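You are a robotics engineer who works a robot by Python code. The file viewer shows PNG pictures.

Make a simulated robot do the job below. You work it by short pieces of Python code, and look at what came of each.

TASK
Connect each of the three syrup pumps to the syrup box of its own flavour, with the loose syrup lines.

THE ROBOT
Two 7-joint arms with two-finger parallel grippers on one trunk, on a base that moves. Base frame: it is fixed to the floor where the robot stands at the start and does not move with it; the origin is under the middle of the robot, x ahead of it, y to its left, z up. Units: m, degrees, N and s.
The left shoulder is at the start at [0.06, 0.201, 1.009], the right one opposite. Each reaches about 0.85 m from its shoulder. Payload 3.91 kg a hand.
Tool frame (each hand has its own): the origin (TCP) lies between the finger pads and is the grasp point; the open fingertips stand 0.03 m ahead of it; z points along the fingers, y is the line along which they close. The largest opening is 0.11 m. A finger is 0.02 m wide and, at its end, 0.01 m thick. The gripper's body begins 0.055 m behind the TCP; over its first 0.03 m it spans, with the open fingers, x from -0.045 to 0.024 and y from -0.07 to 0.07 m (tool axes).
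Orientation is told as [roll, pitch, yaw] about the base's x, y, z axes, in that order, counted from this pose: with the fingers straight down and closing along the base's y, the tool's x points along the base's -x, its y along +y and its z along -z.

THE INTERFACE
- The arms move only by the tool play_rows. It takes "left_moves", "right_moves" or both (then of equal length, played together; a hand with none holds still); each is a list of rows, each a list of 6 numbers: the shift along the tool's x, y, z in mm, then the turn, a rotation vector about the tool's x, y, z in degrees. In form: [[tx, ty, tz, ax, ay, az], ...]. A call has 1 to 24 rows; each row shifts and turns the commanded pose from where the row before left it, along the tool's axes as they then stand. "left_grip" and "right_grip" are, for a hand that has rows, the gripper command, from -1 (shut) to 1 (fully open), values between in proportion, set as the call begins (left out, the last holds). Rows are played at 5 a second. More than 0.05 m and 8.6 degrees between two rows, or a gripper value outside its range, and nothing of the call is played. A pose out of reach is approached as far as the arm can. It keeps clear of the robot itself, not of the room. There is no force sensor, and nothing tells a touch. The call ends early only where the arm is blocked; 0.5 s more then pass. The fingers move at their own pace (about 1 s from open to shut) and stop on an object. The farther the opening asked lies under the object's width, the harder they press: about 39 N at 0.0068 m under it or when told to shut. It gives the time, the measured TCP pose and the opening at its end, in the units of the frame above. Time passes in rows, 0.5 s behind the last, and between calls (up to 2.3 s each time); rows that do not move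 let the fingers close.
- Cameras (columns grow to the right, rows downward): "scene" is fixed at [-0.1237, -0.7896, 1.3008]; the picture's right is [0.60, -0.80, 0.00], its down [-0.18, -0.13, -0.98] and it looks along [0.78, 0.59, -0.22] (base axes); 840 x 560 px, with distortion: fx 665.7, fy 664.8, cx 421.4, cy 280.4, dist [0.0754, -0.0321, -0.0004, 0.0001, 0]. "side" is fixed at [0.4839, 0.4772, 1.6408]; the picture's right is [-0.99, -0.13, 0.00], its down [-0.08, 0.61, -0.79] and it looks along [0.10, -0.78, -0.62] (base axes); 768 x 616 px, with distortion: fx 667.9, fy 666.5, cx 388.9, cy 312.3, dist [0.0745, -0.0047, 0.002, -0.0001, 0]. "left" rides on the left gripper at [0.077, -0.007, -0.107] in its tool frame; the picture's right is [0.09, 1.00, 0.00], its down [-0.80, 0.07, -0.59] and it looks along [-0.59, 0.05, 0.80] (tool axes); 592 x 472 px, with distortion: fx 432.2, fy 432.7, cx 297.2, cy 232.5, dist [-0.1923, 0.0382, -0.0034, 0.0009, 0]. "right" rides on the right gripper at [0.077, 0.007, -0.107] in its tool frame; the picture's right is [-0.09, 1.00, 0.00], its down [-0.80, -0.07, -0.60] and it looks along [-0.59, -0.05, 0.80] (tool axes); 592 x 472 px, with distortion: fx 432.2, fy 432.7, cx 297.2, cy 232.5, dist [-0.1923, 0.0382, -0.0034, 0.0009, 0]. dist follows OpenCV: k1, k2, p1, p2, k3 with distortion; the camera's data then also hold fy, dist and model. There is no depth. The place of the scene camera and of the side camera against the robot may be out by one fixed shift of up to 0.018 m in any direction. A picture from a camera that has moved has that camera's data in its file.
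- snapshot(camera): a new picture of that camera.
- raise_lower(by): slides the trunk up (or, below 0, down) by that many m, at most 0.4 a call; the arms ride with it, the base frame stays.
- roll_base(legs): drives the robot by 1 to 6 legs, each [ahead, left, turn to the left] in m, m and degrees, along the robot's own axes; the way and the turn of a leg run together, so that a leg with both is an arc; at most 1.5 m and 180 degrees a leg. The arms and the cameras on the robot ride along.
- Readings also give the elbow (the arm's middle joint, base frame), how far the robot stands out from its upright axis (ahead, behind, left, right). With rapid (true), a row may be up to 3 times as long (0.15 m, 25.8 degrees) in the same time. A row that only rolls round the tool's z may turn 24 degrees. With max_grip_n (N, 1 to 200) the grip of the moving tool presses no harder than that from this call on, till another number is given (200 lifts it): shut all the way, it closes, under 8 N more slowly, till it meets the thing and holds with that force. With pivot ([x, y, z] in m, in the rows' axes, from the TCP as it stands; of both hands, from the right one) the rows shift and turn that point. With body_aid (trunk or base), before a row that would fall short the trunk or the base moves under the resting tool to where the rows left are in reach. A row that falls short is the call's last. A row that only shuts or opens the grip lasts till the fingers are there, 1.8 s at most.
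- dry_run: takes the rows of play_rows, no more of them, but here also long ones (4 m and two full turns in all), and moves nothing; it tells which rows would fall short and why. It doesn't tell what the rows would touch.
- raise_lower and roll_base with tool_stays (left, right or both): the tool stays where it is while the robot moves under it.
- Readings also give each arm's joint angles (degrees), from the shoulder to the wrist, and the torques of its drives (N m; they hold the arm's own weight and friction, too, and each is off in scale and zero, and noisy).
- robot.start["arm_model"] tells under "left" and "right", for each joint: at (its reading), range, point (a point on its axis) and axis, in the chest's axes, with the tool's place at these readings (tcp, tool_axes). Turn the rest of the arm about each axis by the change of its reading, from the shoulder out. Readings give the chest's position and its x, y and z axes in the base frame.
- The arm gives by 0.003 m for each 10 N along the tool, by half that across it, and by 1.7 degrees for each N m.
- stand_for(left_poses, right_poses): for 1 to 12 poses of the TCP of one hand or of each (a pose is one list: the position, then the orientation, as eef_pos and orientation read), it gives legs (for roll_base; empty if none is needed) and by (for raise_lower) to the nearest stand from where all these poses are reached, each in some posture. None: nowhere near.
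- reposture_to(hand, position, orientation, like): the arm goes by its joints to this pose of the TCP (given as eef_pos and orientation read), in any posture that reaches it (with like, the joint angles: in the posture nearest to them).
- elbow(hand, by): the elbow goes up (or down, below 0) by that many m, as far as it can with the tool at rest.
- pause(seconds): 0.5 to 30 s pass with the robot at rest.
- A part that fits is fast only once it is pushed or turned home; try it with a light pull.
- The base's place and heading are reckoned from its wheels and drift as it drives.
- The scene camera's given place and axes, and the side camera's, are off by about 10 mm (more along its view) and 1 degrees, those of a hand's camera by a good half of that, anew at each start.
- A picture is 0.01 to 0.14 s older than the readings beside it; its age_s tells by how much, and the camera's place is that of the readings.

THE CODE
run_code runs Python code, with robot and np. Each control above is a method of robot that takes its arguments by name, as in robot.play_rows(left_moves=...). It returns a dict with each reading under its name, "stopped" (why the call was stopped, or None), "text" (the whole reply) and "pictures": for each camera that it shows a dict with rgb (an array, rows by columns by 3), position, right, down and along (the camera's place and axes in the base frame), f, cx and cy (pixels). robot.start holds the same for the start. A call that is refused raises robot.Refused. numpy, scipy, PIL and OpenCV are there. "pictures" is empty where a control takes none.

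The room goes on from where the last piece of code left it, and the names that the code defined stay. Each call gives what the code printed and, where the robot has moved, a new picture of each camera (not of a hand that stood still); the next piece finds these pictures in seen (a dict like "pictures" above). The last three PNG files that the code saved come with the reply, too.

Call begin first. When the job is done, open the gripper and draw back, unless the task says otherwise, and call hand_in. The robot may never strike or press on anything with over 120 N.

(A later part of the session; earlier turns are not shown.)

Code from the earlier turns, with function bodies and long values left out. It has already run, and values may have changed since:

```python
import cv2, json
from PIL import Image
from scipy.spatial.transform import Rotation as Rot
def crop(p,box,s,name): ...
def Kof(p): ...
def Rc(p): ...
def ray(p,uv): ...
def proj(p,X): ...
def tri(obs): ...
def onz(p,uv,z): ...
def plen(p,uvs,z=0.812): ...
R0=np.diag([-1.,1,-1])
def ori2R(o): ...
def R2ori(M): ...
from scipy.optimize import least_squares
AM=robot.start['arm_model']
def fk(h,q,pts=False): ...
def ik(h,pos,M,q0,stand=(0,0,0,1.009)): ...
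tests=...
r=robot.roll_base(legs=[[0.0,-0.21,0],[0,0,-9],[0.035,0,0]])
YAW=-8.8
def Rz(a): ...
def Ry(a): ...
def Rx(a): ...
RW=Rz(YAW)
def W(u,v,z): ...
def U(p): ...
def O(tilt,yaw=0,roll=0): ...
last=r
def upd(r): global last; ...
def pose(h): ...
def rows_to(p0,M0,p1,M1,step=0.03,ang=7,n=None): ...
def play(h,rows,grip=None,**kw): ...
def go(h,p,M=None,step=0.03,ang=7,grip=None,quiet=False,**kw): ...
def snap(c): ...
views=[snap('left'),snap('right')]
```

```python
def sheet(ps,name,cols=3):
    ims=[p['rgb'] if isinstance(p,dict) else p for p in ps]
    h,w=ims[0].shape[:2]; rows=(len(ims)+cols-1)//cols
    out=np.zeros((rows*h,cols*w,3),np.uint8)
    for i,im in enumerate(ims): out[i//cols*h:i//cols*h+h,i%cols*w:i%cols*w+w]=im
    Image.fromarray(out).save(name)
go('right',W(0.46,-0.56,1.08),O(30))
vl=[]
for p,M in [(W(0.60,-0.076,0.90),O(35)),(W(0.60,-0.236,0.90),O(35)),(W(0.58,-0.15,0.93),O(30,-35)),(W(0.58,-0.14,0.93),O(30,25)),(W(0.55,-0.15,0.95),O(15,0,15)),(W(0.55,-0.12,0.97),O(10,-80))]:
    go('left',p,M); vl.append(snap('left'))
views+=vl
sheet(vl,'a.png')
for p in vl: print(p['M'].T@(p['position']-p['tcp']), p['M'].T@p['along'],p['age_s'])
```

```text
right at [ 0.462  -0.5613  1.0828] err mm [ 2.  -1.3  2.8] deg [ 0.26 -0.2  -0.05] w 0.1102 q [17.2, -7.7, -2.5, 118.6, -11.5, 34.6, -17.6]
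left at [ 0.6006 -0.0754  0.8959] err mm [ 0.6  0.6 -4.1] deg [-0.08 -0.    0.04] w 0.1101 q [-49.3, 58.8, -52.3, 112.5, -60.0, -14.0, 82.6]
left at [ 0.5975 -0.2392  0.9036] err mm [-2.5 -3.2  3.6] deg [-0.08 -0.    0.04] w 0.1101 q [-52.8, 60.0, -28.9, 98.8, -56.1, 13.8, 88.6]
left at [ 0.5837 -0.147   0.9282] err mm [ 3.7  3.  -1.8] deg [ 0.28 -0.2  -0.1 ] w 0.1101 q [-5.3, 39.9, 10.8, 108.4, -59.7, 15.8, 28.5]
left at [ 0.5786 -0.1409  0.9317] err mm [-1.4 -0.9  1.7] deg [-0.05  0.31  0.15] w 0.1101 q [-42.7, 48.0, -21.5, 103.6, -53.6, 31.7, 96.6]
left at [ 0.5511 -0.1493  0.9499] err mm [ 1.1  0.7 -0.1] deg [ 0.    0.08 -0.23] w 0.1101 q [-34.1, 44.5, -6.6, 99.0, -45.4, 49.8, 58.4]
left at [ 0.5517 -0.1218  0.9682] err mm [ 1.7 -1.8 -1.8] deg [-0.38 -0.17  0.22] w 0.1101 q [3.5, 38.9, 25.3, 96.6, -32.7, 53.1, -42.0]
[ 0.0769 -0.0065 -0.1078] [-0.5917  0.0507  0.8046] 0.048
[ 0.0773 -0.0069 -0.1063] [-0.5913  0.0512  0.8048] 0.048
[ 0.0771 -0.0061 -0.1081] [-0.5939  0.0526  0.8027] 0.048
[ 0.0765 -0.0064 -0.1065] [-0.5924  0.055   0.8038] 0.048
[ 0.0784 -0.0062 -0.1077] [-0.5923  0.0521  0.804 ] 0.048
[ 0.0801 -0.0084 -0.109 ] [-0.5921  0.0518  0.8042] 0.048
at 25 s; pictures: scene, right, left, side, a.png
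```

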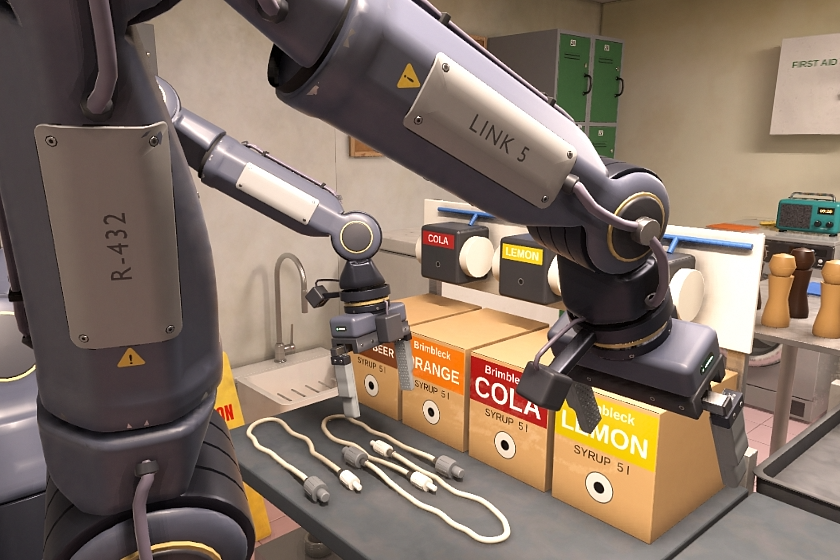

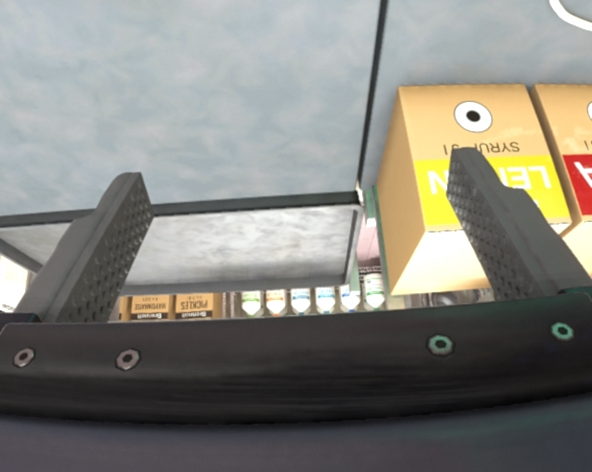

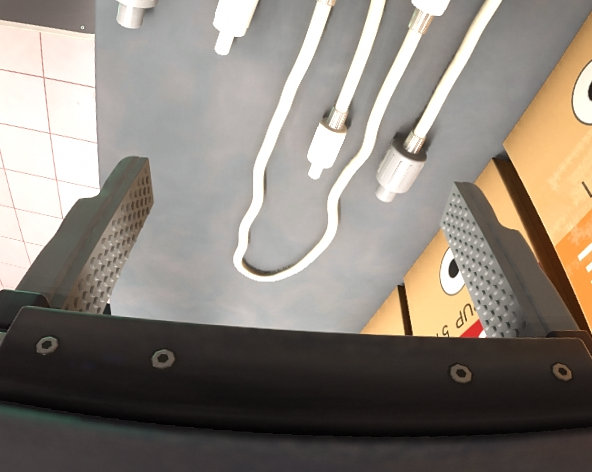

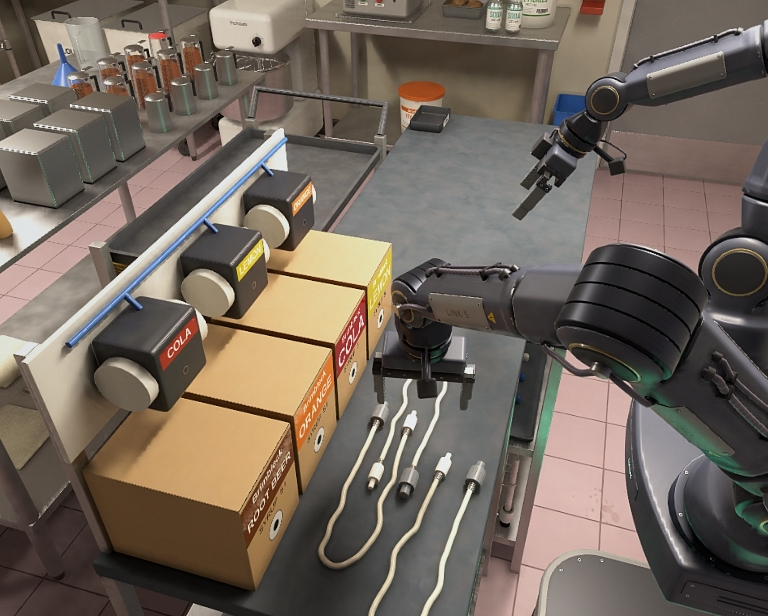

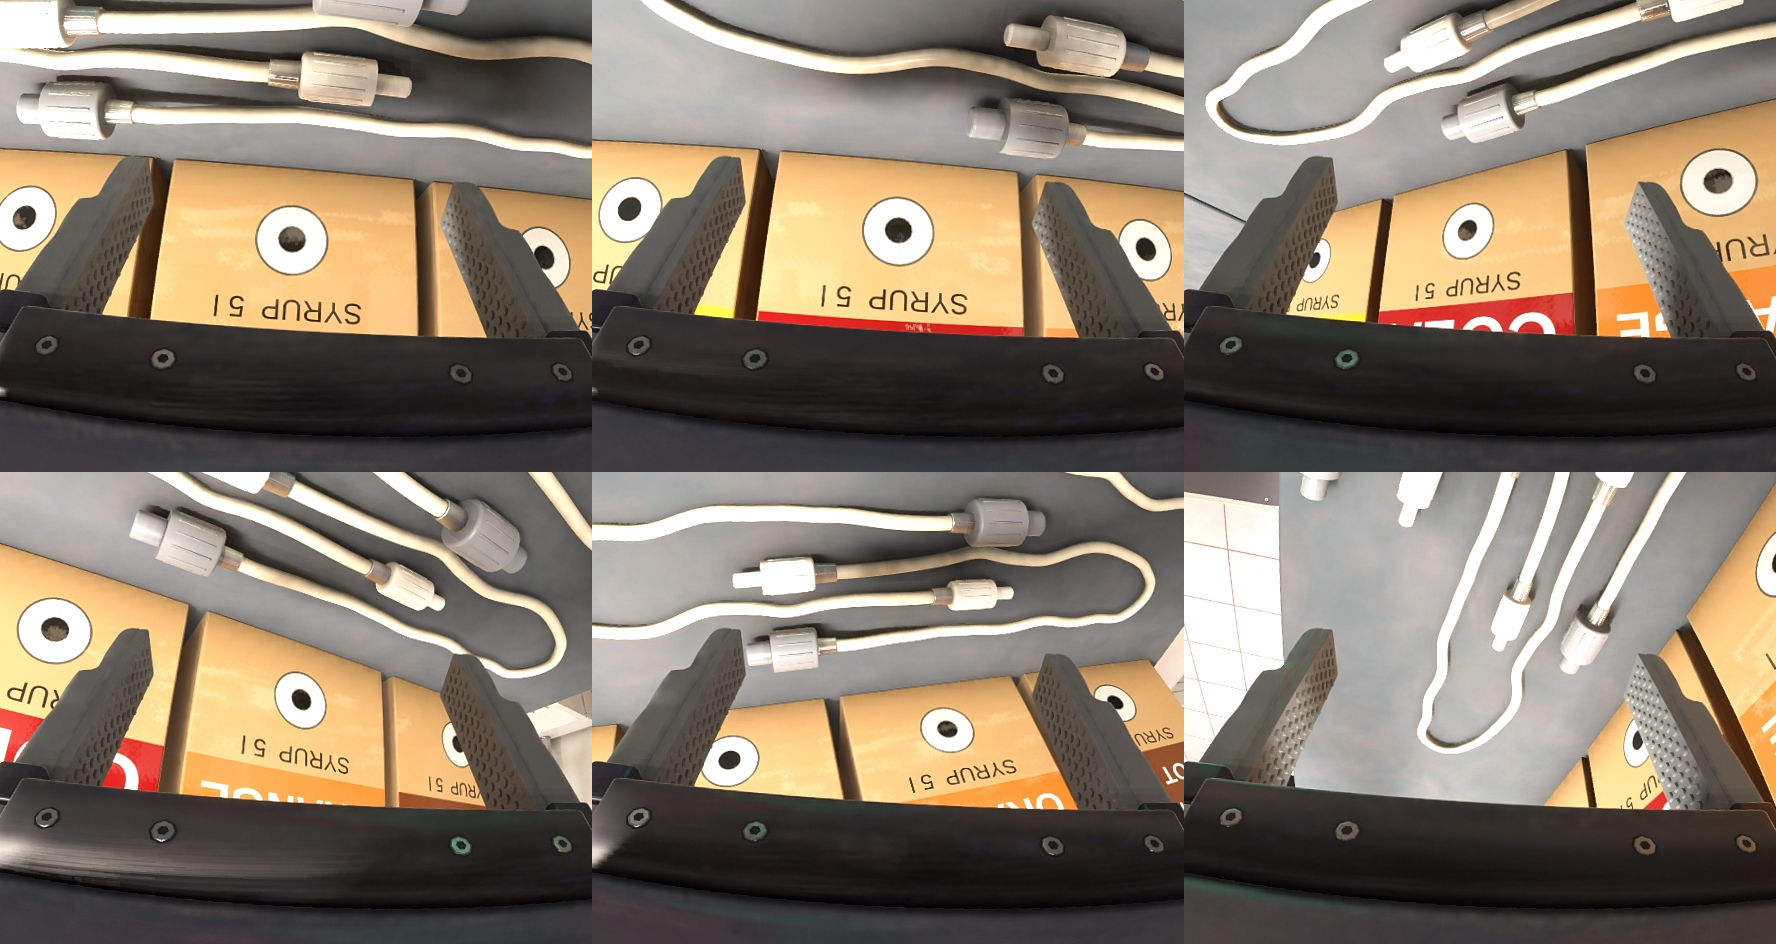

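```python
def gray(p): return cv2.cvtColor(p['rgb'],cv2.COLOR_RGB2GRAY).astype(np.float32)
ref=None
for i in range(8):
    r=play('left',[[0,0,-8,0,0,0],[0,0,8,0,0,0],[0,0,0,0,0,0]] if i%2 else [[0,8,0,0,0,0],[0,-8,0,0,0,0],[0,0,0,0,0,0]])
    rr=robot.snapshot(camera='left'); p=rr['pictures']['left']
    g=gray(p)[20:290,170:430]
    if ref is None: ref=g; print(list(r['pictures'].keys()),list(rr.keys()))
    print(r['left_eef_pos'],r['left_orientation'],p['position'],p['along'],np.round(cv2.phaseCorrelate(ref,g,cv2.createHanningWindow(g.shape[::-1],cv2.CV_32F))[0],2),r['chest position'],r['left_joint angles'])
```

```text
[] ['stopped', 'text', 'taken', 'pictures']
[0.525, -0.2031, 0.9692] [0.2, -10.2, -88.5] [ 0.5158 -0.1078  1.0603] [ 0.0735 -0.725  -0.6848] [0. 0.] [0.037, -0.2121, 1.0788] [3.5, 38.8, 25.1, 96.9, -32.7, 52.8, -41.8]
[0.5251, -0.2021, 0.9698] [0.2, -10.2, -88.5] [ 0.5147 -0.1069  1.0611] [ 0.0726 -0.7249 -0.685 ] [ 1.14 -0.8 ] [0.0369, -0.2121, 1.0788] [3.4, 38.6, 25.1, 97.0, -32.6, 52.9, -41.9]
[0.5242, -0.202, 0.9686] [0.2, -10.2, -88.5] [ 0.5146 -0.106   1.0605] [ 0.0735 -0.7258 -0.6841] [1.62 1.07] [0.0367, -0.2121, 1.0788] [3.5, 38.5, 25.0, 97.2, -32.6, 52.6, -41.9]
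[0.5252, -0.2015, 0.9694] [0.1, -10.2, -88.5] [ 0.5149 -0.1065  1.0599] [ 0.074  -0.7255 -0.6843] [0.28 1.47] [0.037, -0.2121, 1.0788] [3.5, 38.5, 25.0, 97.0, -32.5, 52.8, -42.1]
[0.5248, -0.203, 0.9685] [0.2, -10.2, -88.5] [ 0.515  -0.1076  1.0601] [ 0.0735 -0.725  -0.6848] [1.41 0.15] [0.0367, -0.2121, 1.0788] [3.3, 38.7, 24.9, 97.1, -32.6, 52.6, -41.9]
[0.5244, -0.2034, 0.9682] [0.1, -10.2, -88.5] [ 0.514  -0.108   1.0612] [ 0.0731 -0.7259 -0.6839] [ 1.5  -0.63] [0.0369, -0.2121, 1.0788] [3.2, 38.6, 24.9, 97.0, -32.4, 52.8, -41.9]
[0.5259, -0.202, 0.9697] [0.2, -10.2, -88.5] [ 0.5155 -0.1067  1.0617] [ 0.0744 -0.7253 -0.6844] [ 0.57 -0.92] [0.0366, -0.2121, 1.0788] [3.3, 38.5, 24.9, 96.9, -32.3, 52.9, -42.1]
[0.5263, -0.2023, 0.9694] [0.1, -10.2, -88.5] [ 0.5159 -0.1071  1.0613] [ 0.074  -0.7252 -0.6846] [ 0.35 -1.37] [0.037, -0.2121, 1.0788] [3.2, 38.6, 24.8, 96.8, -32.3, 52.9, -42.1]
at 32 s; pictures: scene, side
```

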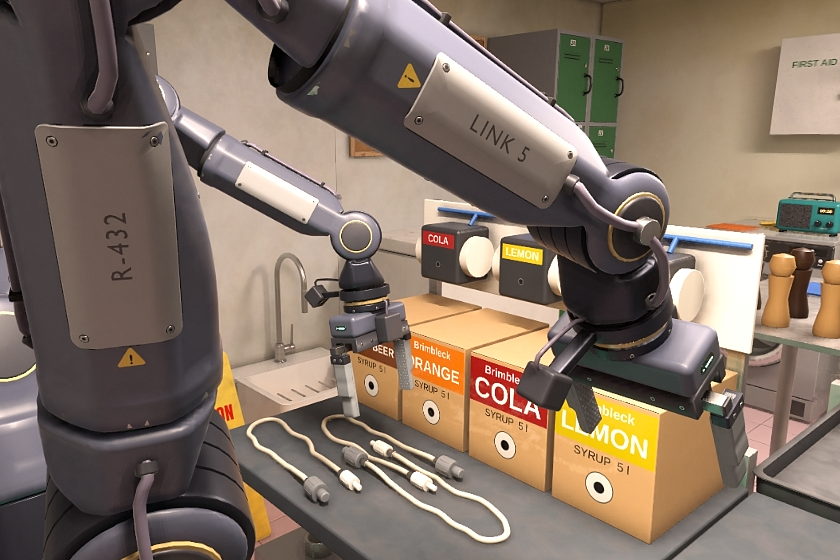

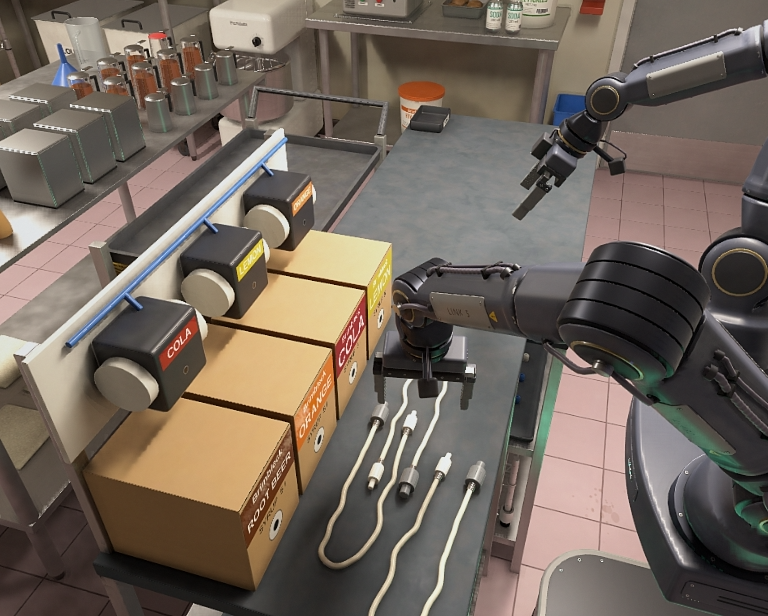

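```python
cmd={'left':(np.array([0.5251,-0.2024,0.9691]),ori2R([0.17,-10.2,-88.5])),'right':pose('right')}
def play(h,rows,grip=None,**kw):
    for i in range(0,len(rows),24):
        a={h+'_moves':rows[i:i+24]}
        if grip is not None: a[h+'_grip']=grip
        r=upd(robot.play_rows(**a,**kw))
        p,M=cmd[h]
        for w in rows[i:i+24]:
            p=p+M@np.array(w[:3])/1000; M=M@Rot.from_rotvec(np.radians(w[3:])).as_matrix()
        cmd[h]=(p,M)
        if r['stopped']:
            cmd[h]=pose(h); break
    return r
Z=[[0.,0,0,0,0,0]]
def report(h):
    p,M=cmd[h];p1,M1=pose(h)
    print(h,'cmd',U(p),'meas-cmd mm',(U(p1-p)*1000).round(1),'deg',np.degrees(RW.T@Rot.from_matrix(M1@M.T).as_rotvec()).round(2),'w',last[h+'_grip_width'],'q',last[h+'_joint angles'])
def go(h,p,M=None,step=0.03,ang=7,grip=None,quiet=False,settle=2,**kw):
    p0,M0=cmd[h]; M=M0 if M is None else M
    r=play(h,rows_to(p0,M0,np.array(p),M,step,ang)+Z*settle,grip,**kw)
    if not quiet: report(h)
    return r
def snap(c):
    r=robot.snapshot(camera=c); p=r['pictures'][c]
    if c in('left','right'): p['tcp'],p['M']=pose(c); p['hand']=c; p['cmd']=cmd[c]
    return p
go('left',W(0.56,-0.05,1.10),O(30))
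vl2=[]
for p,M in [(W(0.72,0.02,1.10),O(35)),(W(0.72,-0.169,1.10),O(35)),(W(0.70,-0.06,1.12),O(35,-30)),(W(0.68,-0.08,1.12),O(35,20)),(W(0.66,-0.2,1.14),O(40,-25)),(W(0.58,-0.08,1.14),O(35,0))]:
    go('left',p,M); vl2.append(snap('left'))
views+=vl2
sheet(vl2,'a.png')
```

```text
left cmd [ 0.56 -0.05  1.1 ] meas-cmd mm [ 0.5 -1.9  0.8] deg [ 0.   0.2 -0.3] w 0.1101 q [-13.1, 13.6, 6.9, 106.7, -43.0, 43.7, 41.7]
left cmd [0.72 0.02 1.1 ] meas-cmd mm [ 0.3  0.1 -0.2] deg [ 0.16  0.2  -0.19] w 0.1101 q [-0.8, 32.3, 6.9, 76.2, -36.0, 42.1, 19.8]
left cmd [ 0.72  -0.169  1.1  ] meas-cmd mm [-0.7 -1.3  0. ] deg [ 0.16  0.1  -0.19] w 0.1101 q [-23.3, 44.0, 3.2, 68.9, -44.5, 49.1, 43.3]
left cmd [ 0.7  -0.06  1.12] meas-cmd mm [ 0.5 -2.3  0.3] deg [ 0.09 -0.17 -0.29] w 0.1101 q [6.7, 33.2, 24.5, 75.4, -26.6, 46.6, -11.1]
left cmd [ 0.68 -0.08  1.12] meas-cmd mm [-0.3 -1.9  1. ] deg [-0.   0.  -0.1] w 0.1101 q [-23.9, 34.1, -2.3, 79.1, -49.4, 54.4, 61.7]
left cmd [ 0.66 -0.2   1.14] meas-cmd mm [0.1 0.6 0.4] deg [-0.18 -0.03 -0.13] w 0.1101 q [-15.7, 32.4, 16.3, 83.0, -40.4, 39.4, 21.6]
left cmd [ 0.58 -0.08  1.14] meas-cmd mm [1.3 1.5 0.2] deg [-0.16  0.1  -0.21] w 0.1101 q [-19.6, 14.9, 5.4, 101.2, -45.4, 45.9, 45.5]
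at 46 s; pictures: scene, left, side, a.png
```

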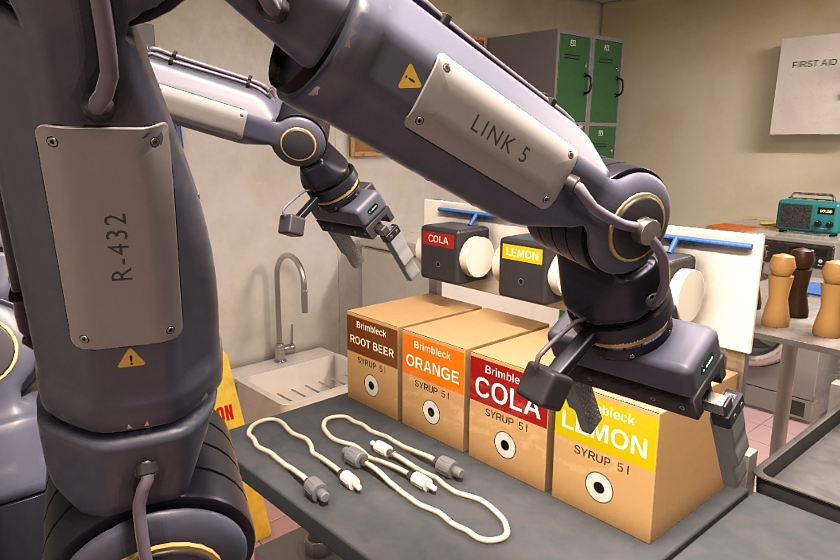

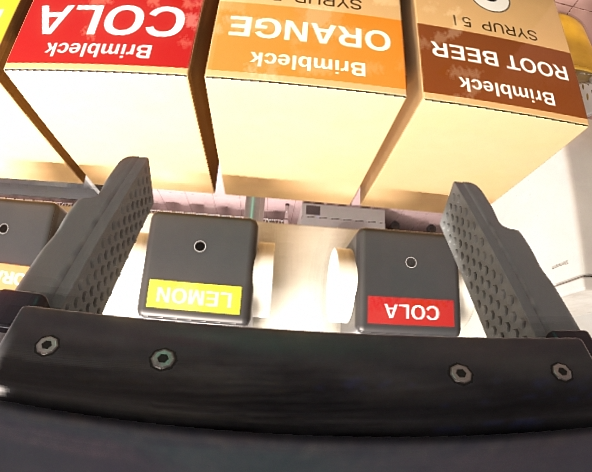

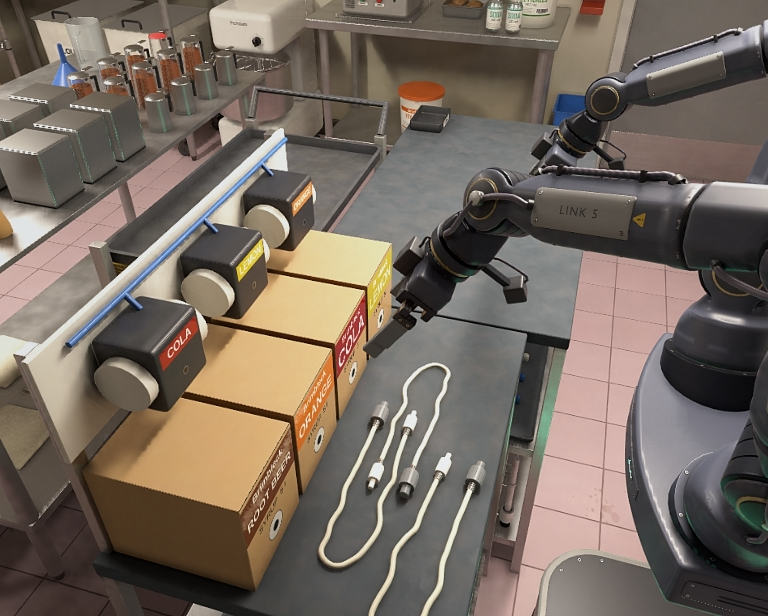

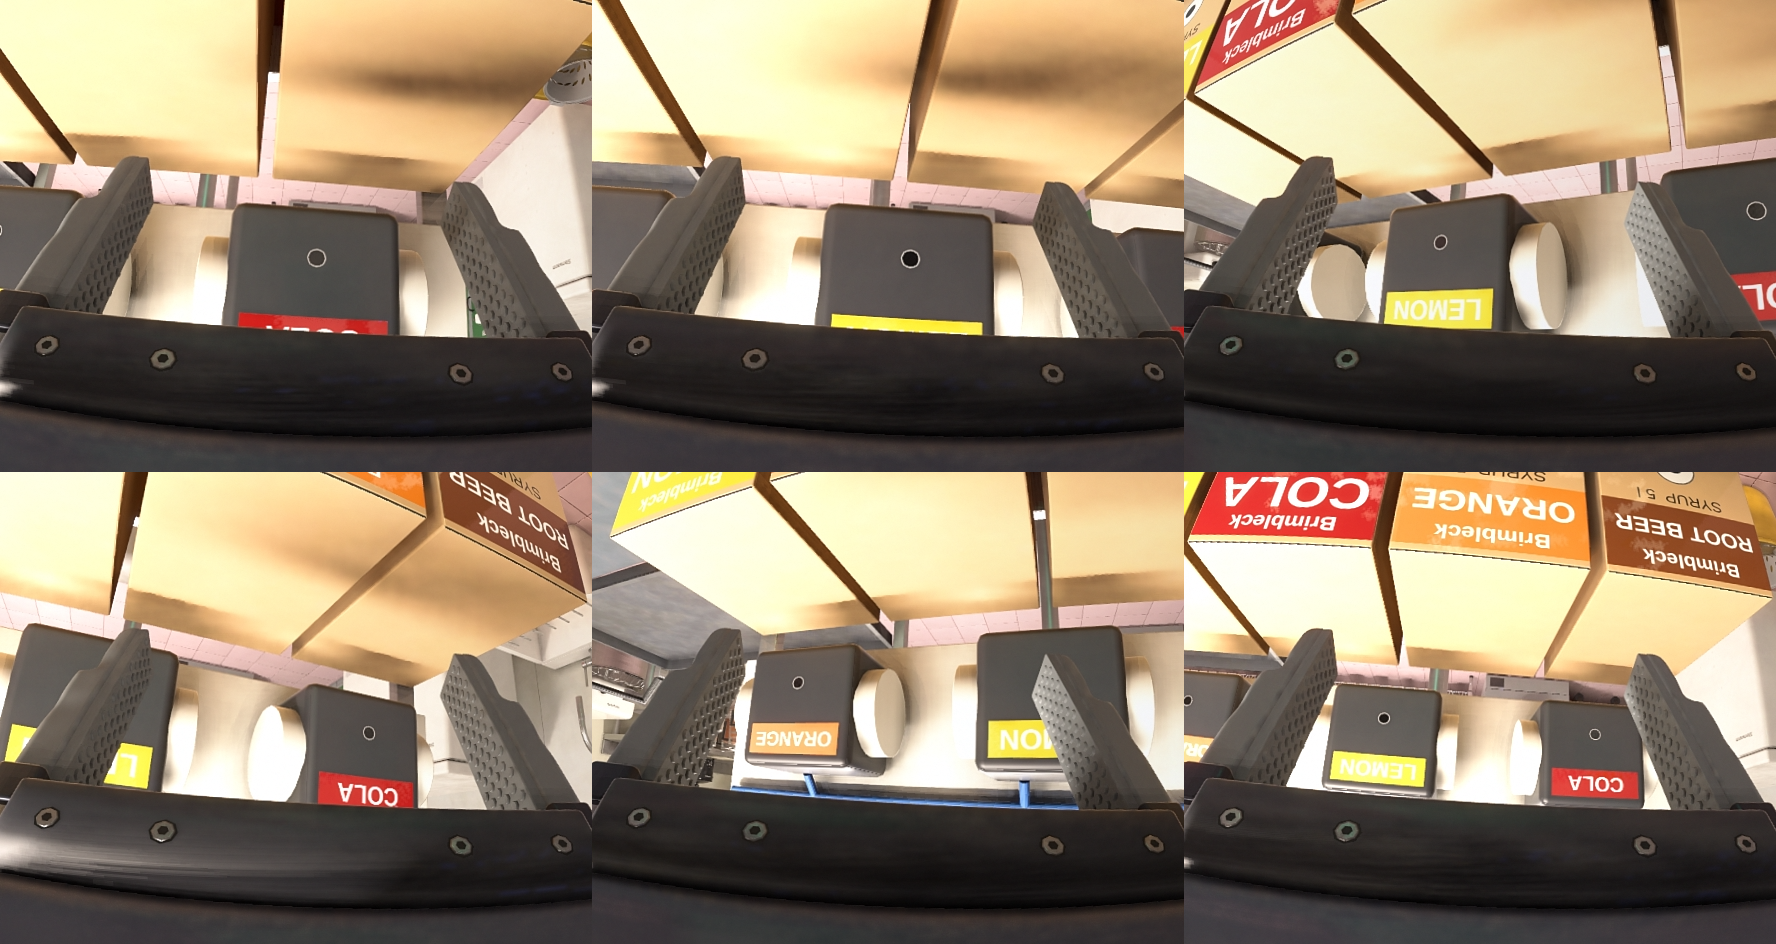

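```python
go('left',W(0.52,0.15,1.12),O(30))
vr=[]
for p,M in [(W(0.60,-0.38,1.12),O(35)),(W(0.72,-0.356,1.10),O(35)),(W(0.72,-0.169,1.10),O(35)),(W(0.69,-0.27,1.12),O(35,30)),(W(0.68,-0.27,1.12),O(35,-20)),(W(0.56,-0.3,1.08),O(20,0)),
            (W(0.60,-0.392,0.90),O(35)),(W(0.60,-0.236,0.90),O(35)),(W(0.58,-0.31,0.93),O(30,35)),(W(0.58,-0.30,0.93),O(30,-25)),(W(0.55,-0.25,0.95),O(15,0,-15)),(W(0.55,-0.12,0.97),O(15,75))]:
    go('right',p,M); vr.append(snap('right'))
views+=vr
sheet(vr[:6],'a.png');sheet(vr[6:],'b.png')
```

```text
left cmd [0.52 0.15 1.12] meas-cmd mm [-1.8  3.9  1.1] deg [-0.09 -0.1  -0.35] w 0.1101 q [4.8, -1.4, -9.1, 105.7, -14.5, 42.0, -11.7]
right cmd [ 0.6  -0.38  1.12] meas-cmd mm [ 1.2 -2.6 -0.1] deg [-0.41  0.1  -0.29] w 0.1102 q [-2.4, 15.4, 14.9, 101.2, -47.2, 42.0, 39.3]
right cmd [ 0.72  -0.356  1.1  ] meas-cmd mm [ 1.  -2.3 -2.1] deg [-0.41  0.2  -0.19] w 0.1102 q [-4.7, 36.3, 13.5, 75.8, -47.9, 45.9, 34.6]
right cmd [ 0.72  -0.169  1.1  ] meas-cmd mm [ 1.6  1.9 -3.4] deg [-0.41 -0.   -0.09] w 0.1102 q [-25.9, 52.2, 11.5, 59.8, -52.9, 56.8, 50.8]
right cmd [ 0.69 -0.27  1.12] meas-cmd mm [ 1.7  0.2 -1.8] deg [-0.21 -0.12 -0.07] w 0.1102 q [0.6, 36.9, 29.2, 76.7, -38.8, 46.7, 5.1]
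right cmd [ 0.68 -0.27  1.12] meas-cmd mm [ 1.2 -1.  -0.6] deg [-0.49 -0.14 -0.19] w 0.1102 q [-25.0, 39.8, 5.5, 73.7, -54.8, 61.3, 68.3]
right cmd [ 0.56 -0.3   1.08] meas-cmd mm [ 2.8  1.9 -1.4] deg [-0.19  0.1   0.03] w 0.1102 q [-12.3, 24.4, 16.1, 98.2, -41.3, 55.5, 46.0]
right cmd [ 0.6   -0.392  0.9  ] meas-cmd mm [-1.9 -0.6 -1.9] deg [-0.16  0.2  -0.11] w 0.1102 q [-3.3, 38.7, -2.4, 114.5, -119.6, 18.4, 111.1]
right cmd [ 0.6   -0.236  0.9  ] meas-cmd mm [ 1.6 -0.2 -1.1] deg [-0.08  0.1   0.04] w 0.1102 q [-21.6, 50.5, 2.5, 105.3, -97.8, 31.2, 107.3]
right cmd [ 0.58 -0.31  0.93] meas-cmd mm [ 0.3 -0.6  0.6] deg [-0.14 -0.1  -0.  ] w 0.1102 q [10.1, 37.9, 21.8, 110.4, -63.2, 18.8, 23.3]
right cmd [ 0.58 -0.3   0.93] meas-cmd mm [-0.6  0.  -2.4] deg [-0.39  0.18  0.15] w 0.1102 q [-27.1, 43.8, -5.8, 106.4, -71.2, 38.0, 104.7]
right cmd [ 0.55 -0.25  0.95] meas-cmd mm [ 1.6 -0.9 -1.2] deg [-0.11  0.27  0.11] w 0.1102 q [-24.9, 45.7, 7.1, 97.9, -54.8, 56.2, 65.0]
right cmd [ 0.55 -0.12  0.97] meas-cmd mm [ 1.5  0.8 -1.2] deg [-0.26  0.17 -0.47] w 0.1102 q [-8.9, 55.4, 36.6, 85.0, -45.8, 55.5, -13.5]
at 72 s; pictures: scene, right, left, side, a.png, b.png
```

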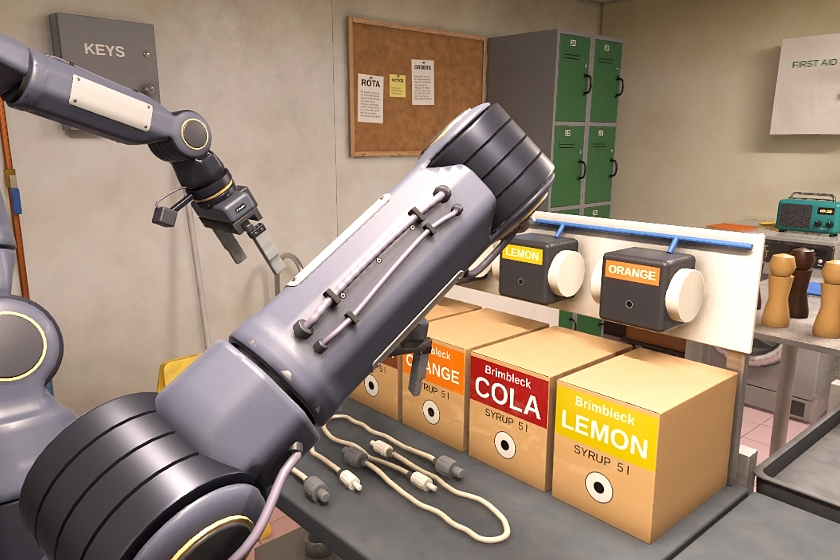

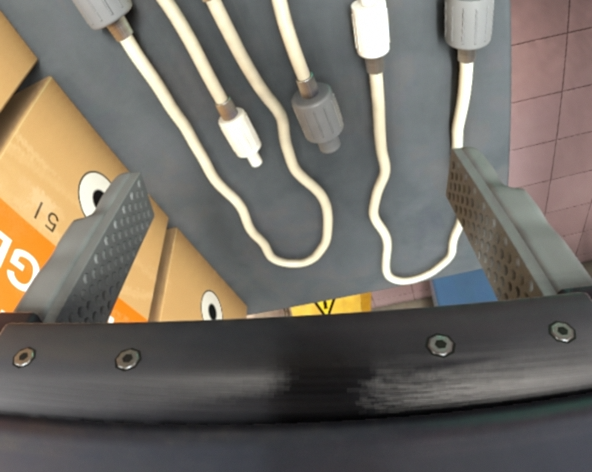

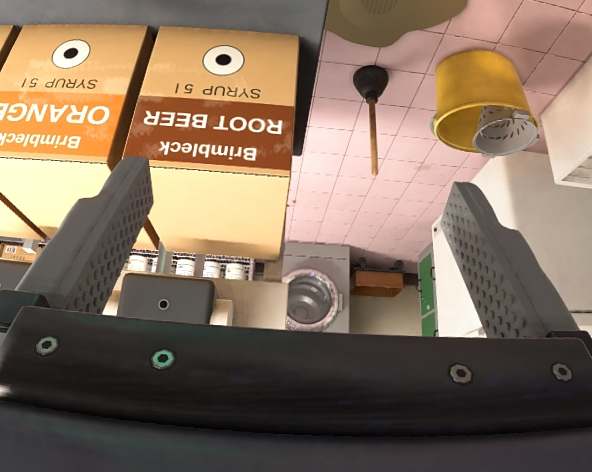

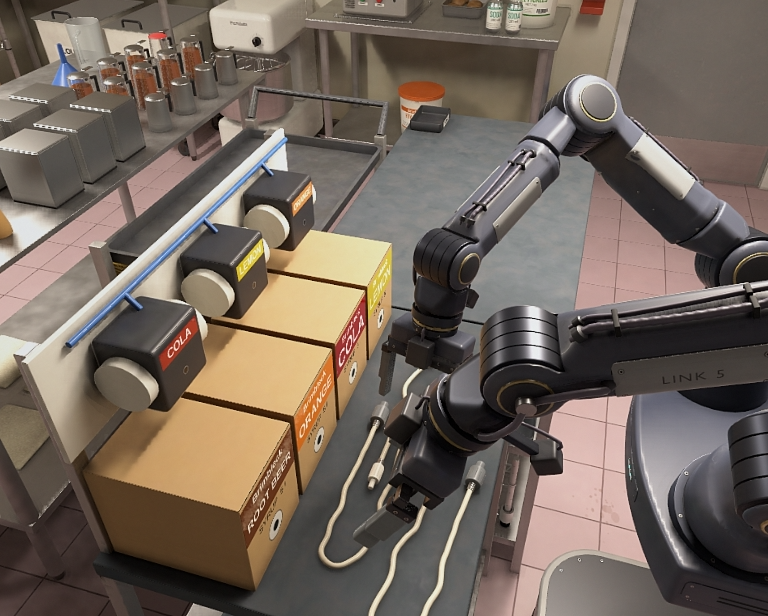

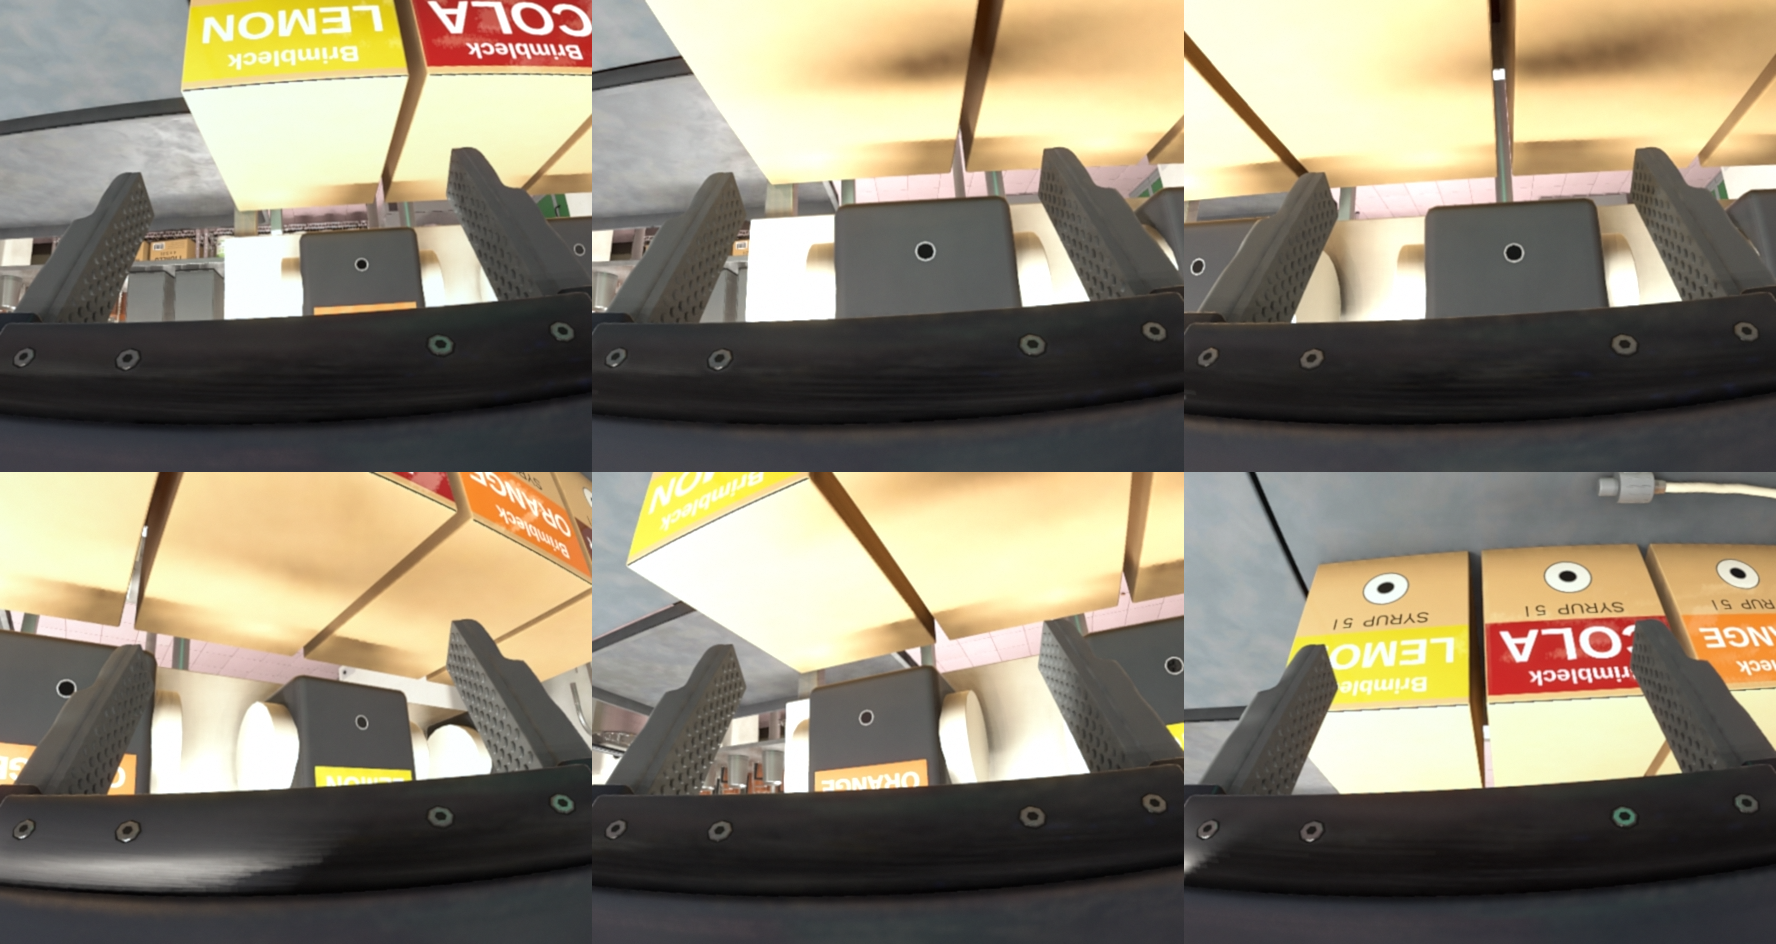

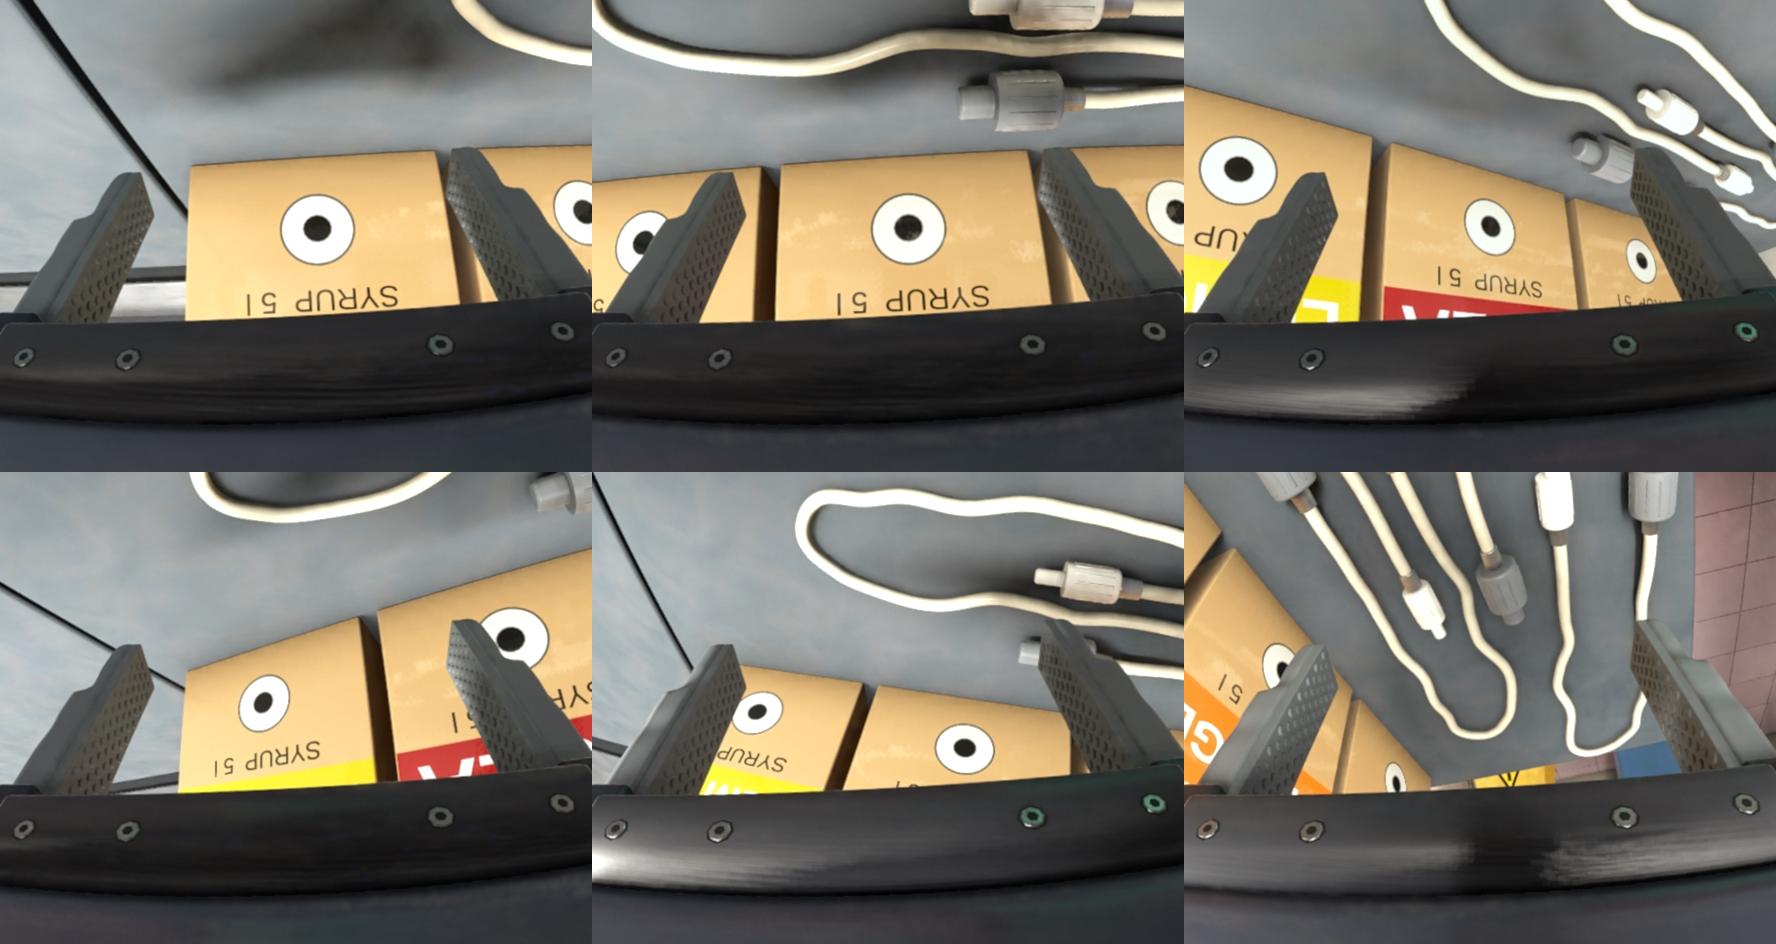

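```python
from scipy import ndimage as ndi
LM={'b_root':W(0.708,0.077,0.854),'b_orange':W(0.708,-0.078,0.854),'b_cola':W(0.708,-0.235,0.854),'b_lemon':W(0.708,-0.392,0.854),
    'p_cola':W(0.825,0.02,1.062),'p_lemon':W(0.825,-0.169,1.062),'p_orange':W(0.825,-0.356,1.062)}
def gmask(h):
    m=np.zeros((472,592),np.uint8)
    poly={'left':[(0,288),(20,285),(70,200),(100,188),(122,153),(152,155),(156,205),(105,312),(478,335),(438,220),(452,178),(478,180),(505,222),(525,228),(570,325),(592,325),(592,472),(0,472)],
          'right':[(0,312),(18,308),(70,220),(95,208),(115,170),(143,170),(157,215),(112,320),(495,297),(444,198),(450,145),(480,146),(502,182),(527,186),(592,280),(592,472),(0,472)]}[h]
    cv2.fillPoly(m,[np.array(poly)],1); return m
GM={h:gmask(h) for h in('left','right')}
def samp(g,uv): return ndi.map_coordinates(g,[uv[:,1],uv[:,0]],order=1,mode='nearest')
def rect(p,X,half,res,e1=None,e2=None):
    e1=W(0,-1,0) if e1 is None else e1; e2=W(0,0,-1) if e2 is None else e2
    n=int(half/res); a=np.arange(-n,n+1)*res; A,B=np.meshgrid(a,a)
    uv=proj(p,X+A.reshape(-1,1)*e1+B.reshape(-1,1)*e2).reshape(len(a),len(a),2).astype(np.float32)
    return cv2.remap(p['rgb'],uv[...,0],uv[...,1],cv2.INTER_CUBIC),uv,a
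def ring(p,X,kind,search=0.016,mask=True):
    r0=0.0205 if kind=='b' else 0.0052; res=0.0004 if kind=='b' else 0.00025
    c=Rc(p)@(X-p['position'])
    if c[2]<0.05 or abs(c[0]/c[2])>0.85 or abs(c[1]/c[2])>0.7: return None
    im,uv,a=rect(p,X,r0*1.3+search,res); g=cv2.cvtColor(im,cv2.COLOR_RGB2GRAY).astype(np.float32)
    n=int(r0*1.3/res); t=np.arange(-n,n+1)*res; rr=np.hypot(*np.meshgrid(t,t))
    T=(np.where(rr<0.0075,0,np.where(rr<r0-0.0004,1,np.where(rr<r0+0.0004,.4,.75))) if kind=='b' else np.exp(-((rr-r0)/0.0006)**2)).astype(np.float32)
    s=cv2.matchTemplate(g,T,cv2.TM_CCOEFF_NORMED); _,sc,_,loc=cv2.minMaxLoc(s)
    if sc<(0.7 if kind=='b' else 0.45): return None
    c=np.array([a[loc[0]+n],a[loc[1]+n]]); G=gray(p); e1,e2=W(0,-1,0),W(0,0,-1); r=r0
    for it in range(3):
        Pp=[]; w=0.0025 if kind=='b' else 0.0015
        for th in np.linspace(0,2*np.pi,60,endpoint=False):
            d=np.array([np.cos(th),np.sin(th)]); rs=r+np.linspace(-w,w,41); q=c+rs[:,None]*d
            px=proj(p,X+q[:,:1]*e1+q[:,1:]*e2)
            if px.min()<1 or px[:,0].max()>G.shape[1]-2 or px[:,1].max()>G.shape[0]-2: continue
            if mask and GM[p['hand']][px[:,1].astype(int),px[:,0].astype(int)].any(): continue
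            v=ndi.gaussian_filter1d(samp(G,px),2)*(-1 if kind=='b' else 1); i=v.argmax()
            if 2<i<38: Pp.append(q[i])
        if len(Pp)<40: return None
        Pp=np.array(Pp); f=least_squares(lambda x:(np.linalg.norm(Pp-x[:2],axis=1)-x[2])*1000,[*c,r],loss='soft_l1',f_scale=0.15); c=f.x[:2]; r=f.x[2]
    Xc=X+c[0]*e1+c[1]*e2
    return proj(p,Xc)[0],r,np.std(f.fun),Xc
obs=[]
for i,p in enumerate(views):
    for k,X in LM.items():
        d=ring(p,X,k[0])
        if d and d[2]<0.4: obs.append((i,k,d[0])); print(i,p['hand'],k,d[0].round(1),round(d[1]*1000,2),round(d[2],2),U(d[3]))
```

```text
0 left b_orange [318.4 183.2] 20.33 0.15 [ 0.708  -0.0714  0.8636]
1 right b_cola [519.5 166.6] 20.62 0.16 [ 0.708  -0.2284  0.8597]
1 right b_lemon [344.5 176. ] 20.93 0.14 [ 0.708  -0.3889  0.8571]
2 left b_orange [291.6 239.1] 20.27 0.08 [ 0.708  -0.0724  0.8658]
3 left b_cola [306.  230.2] 20.54 0.08 [ 0.708  -0.2283  0.865 ]
4 left b_orange [533.7 181. ] 20.22 0.1 [ 0.708  -0.0739  0.8659]
4 left b_cola [283.1 230.1] 20.59 0.14 [ 0.708  -0.2343  0.8637]
5 left b_orange [300.7 227.4] 20.34 0.15 [ 0.708  -0.0668  0.8636]
5 left b_cola [ 54.6 157.4] 20.56 0.1 [ 0.708  -0.2267  0.8624]
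6 left b_orange [354.9 256.9] 20.33 0.13 [ 0.708  -0.0696  0.8628]
12 left p_orange [205.7 210.3] 4.98 0.15 [ 0.825  -0.3479  1.0787]
14 right p_lemon [579.  249.2] 4.95 0.13 [ 0.825  -0.1521  1.0787]
14 right p_orange [361.2 264. ] 5.05 0.11 [ 0.825  -0.3446  1.0764]
15 right p_orange [333.  250.8] 5.14 0.08 [ 0.825  -0.3452  1.0757]
16 right p_lemon [329.5 252.3] 5.06 0.07 [ 0.825  -0.1559  1.078 ]
16 right p_orange [ 13.3 266.3] 5.15 0.12 [ 0.825  -0.3551  1.0762]
17 right p_lemon [361.5 249.8] 4.93 0.11 [ 0.825  -0.1526  1.0773]
17 right p_orange [ 66. 216.] 5.05 0.07 [ 0.825  -0.3477  1.0747]
18 right p_lemon [581.9 193.1] 4.94 0.07 [ 0.825  -0.1551  1.0777]
18 right p_orange [273.8 245.1] 5.08 0.11 [ 0.825  -0.3516  1.0759]
19 right b_orange [553.4 101. ] 20.69 0.27 [ 0.708  -0.0696  0.8588]
19 right b_cola [383.3 104.1] 21.05 0.24 [ 0.708  -0.2289  0.8543]
19 right b_lemon [201.2 115.6] 21.4 0.35 [ 0.708  -0.3928  0.8497]
20 right b_lemon [316.9 228.3] 21.04 0.09 [ 0.708  -0.3888  0.8621]
21 right b_cola [316.  227.6] 20.91 0.09 [ 0.708  -0.2324  0.8623]
22 right b_orange [457.2 260.5] 20.79 0.23 [ 0.708  -0.0649  0.8619]
22 right b_cola [306.2 226.2] 20.85 0.19 [ 0.708  -0.2237  0.8595]
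22 right b_lemon [ 54.4 169.1] 21.23 0.11 [ 0.708  -0.3874  0.8571]
23 right b_lemon [262.9 230.5] 21.4 0.14 [ 0.708  -0.3978  0.8581]
24 right b_cola [372.2 275.7] 20.9 0.15 [ 0.708  -0.2332  0.8593]
at 72 s; pictures: none, as the robot has not moved
```

```python
LM={'b_root':W(0.708,0.088,0.862),'b_orange':W(0.708,-0.07,0.862),'b_cola':W(0.708,-0.229,0.862),'b_lemon':W(0.708,-0.389,0.860),
    'p_cola':W(0.825,0.037,1.08),'p_lemon':W(0.825,-0.155,1.08),'p_orange':W(0.825,-0.348,1.078)}
obs=[]
for i,p in enumerate(views):
    for k,X in LM.items():
        d=ring(p,X,k[0])
        if d and d[2]<0.4: obs.append((i,k,d[0],d[1]))
print(len(obs),[(i,k) for i,k,_,_ in obs if k[0]=='p'])
NOM={}
for h in('left','right'):
    vs=[p for p in views if p['hand']==h]
    NOM[h]=(np.mean([p['M'].T@(p['position']-p['tcp']) for p in vs],0),Rot.from_matrix([p['M'].T@Rc(p).T for p in vs]).mean().as_matrix())
    print(h,NOM[h][0],NOM[h][1].T)
def toolpose(p):
    t,Rm=NOM[p['hand']]; M2=Rc(p).T@Rm.T; M=Rot.from_matrix([M2,p['M']]).mean().as_matrix()
    return (p['position']-M@t+p['tcp'])/2,M
def camfrom(p,T,M,he):
    t,Rm=NOM[p['hand']]; Rw=M@Rot.from_rotvec(he[3:]).as_matrix()@Rm
    q=dict(p); q['position']=T+M@(t+he[:3]); q['right'],q['down'],q['along']=Rw.T; q['T']=T;q['Mt']=M; return q
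TP=[toolpose(p) for p in views]
keys=[k for k in LM if sum(o[1]==k for o in obs)>1]
def unpack(x):
    return {'left':x[:6],'right':x[6:12]},{k:x[12+3*i:15+3*i] for i,k in enumerate(keys)},x[12+3*len(keys):].reshape(-1,6)
def res(x):
    he,lm,dv=unpack(x); cams=[camfrom(p,TP[i][0]+dv[i,:3],Rot.from_rotvec(dv[i,3:]).as_matrix()@TP[i][1],he[p['hand']]) for i,p in enumerate(views)]
    r=[(proj(cams[i],lm[k])[0]-uv)/0.25 for i,k,uv,_ in obs if k in keys]
    return np.r_[np.concatenate(r),(dv[:,:3]/0.0005).ravel(),(dv[:,3:]/np.radians(0.06)).ravel(),x[:3]/0.005,x[3:6]/0.01,x[6:9]/0.005,x[9:12]/0.01]
x0=np.r_[np.zeros(12),np.concatenate([LM[k] for k in keys]),np.zeros(6*len(views))]
f=least_squares(res,x0,x_scale=0.001,max_nfev=12)
he,lm,dv=unpack(f.x); sd=np.sqrt(np.diag(np.linalg.inv(f.jac.T@f.jac)))
print('cost',f.cost,len(f.fun)-len(x0))
for j,h in enumerate(he): print(h,he[h][:3]*1000,np.degrees(he[h][3:]),'sd',sd[6*j:6*j+3]*1000,np.degrees(sd[6*j+3:6*j+6]))
for k in lm: print(k,U(lm[k]))
print((dv[:,:3]*1000).round(1).T)
```

```text
37 [(8, 'p_cola'), (9, 'p_lemon'), (10, 'p_cola'), (10, 'p_lemon'), (11, 'p_cola'), (12, 'p_orange'), (13, 'p_cola'), (13, 'p_lemon'), (14, 'p_lemon'), (14, 'p_orange'), (15, 'p_orange'), (16, 'p_lemon'), (16, 'p_orange'), (17, 'p_lemon'), (17, 'p_orange'), (18, 'p_lemon'), (18, 'p_orange')]
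left [ 0.0774 -0.0066 -0.1074] [[ 0.0878  0.9961  0.0003]
 [-0.8011  0.0707 -0.5944]
 [-0.5921  0.0519  0.8042]]
right [ 0.0768  0.0065 -0.1071] [[-0.0888  0.996   0.0006]
 [-0.8009 -0.0711 -0.5945]
 [-0.5921 -0.0533  0.8041]]
cost 11.541574162531047 56
left [ 5.1737 -0.278  -0.3467] [ 0.3495 -0.3671  0.1054] sd [0.9724 0.9729 1.1993] [0.1551 0.1058 0.1387]
right [ 0.0975  1.3248 -0.6428] [ 0.0814  0.0714 -0.3049] sd [0.9769 0.6819 1.2118] [0.1042 0.1036 0.1158]
b_orange [ 0.6996 -0.0741  0.8659]
b_cola [ 0.6971 -0.2301  0.8659]
b_lemon [ 0.6944 -0.3864  0.8658]
p_cola [0.8209 0.0356 1.0788]
p_lemon [ 0.818  -0.1544  1.0791]
p_orange [ 0.8147 -0.3443  1.0791]
[[-0.   0.   0.1 -0.2 -0.  -0.1  0.1 -0.  -0.  -0.1  0.2  0.1 -0.  -0.1 -0.1  0.  -0.3  0.1  0.1 -0.2 -0.  -0.1  0.5  0.1 -0.1 -0. ]
 [ 0.2  0.6  0.1  0.2 -0.3  0.  -0.  -0.   0.  -0.2  0.   0.   0.1 -0.2 -0.3 -0.2 -0.   0.6  0.2 -0.4  0.2 -0.  -0.4  0.  -0.   0. ]
 [-0.1  0.6  0.2 -0.6  0.2  0.1  0.1 -0.  -0.  -0.3  0.2  0.2 -0.2  0.1  0.1  0.2  0.  -0.1 -0.3 -0.  -0.2 -0.2 -0.   0.2 -0.2  0. ]]
at 72 s; pictures: none, as the robot has not moved
```

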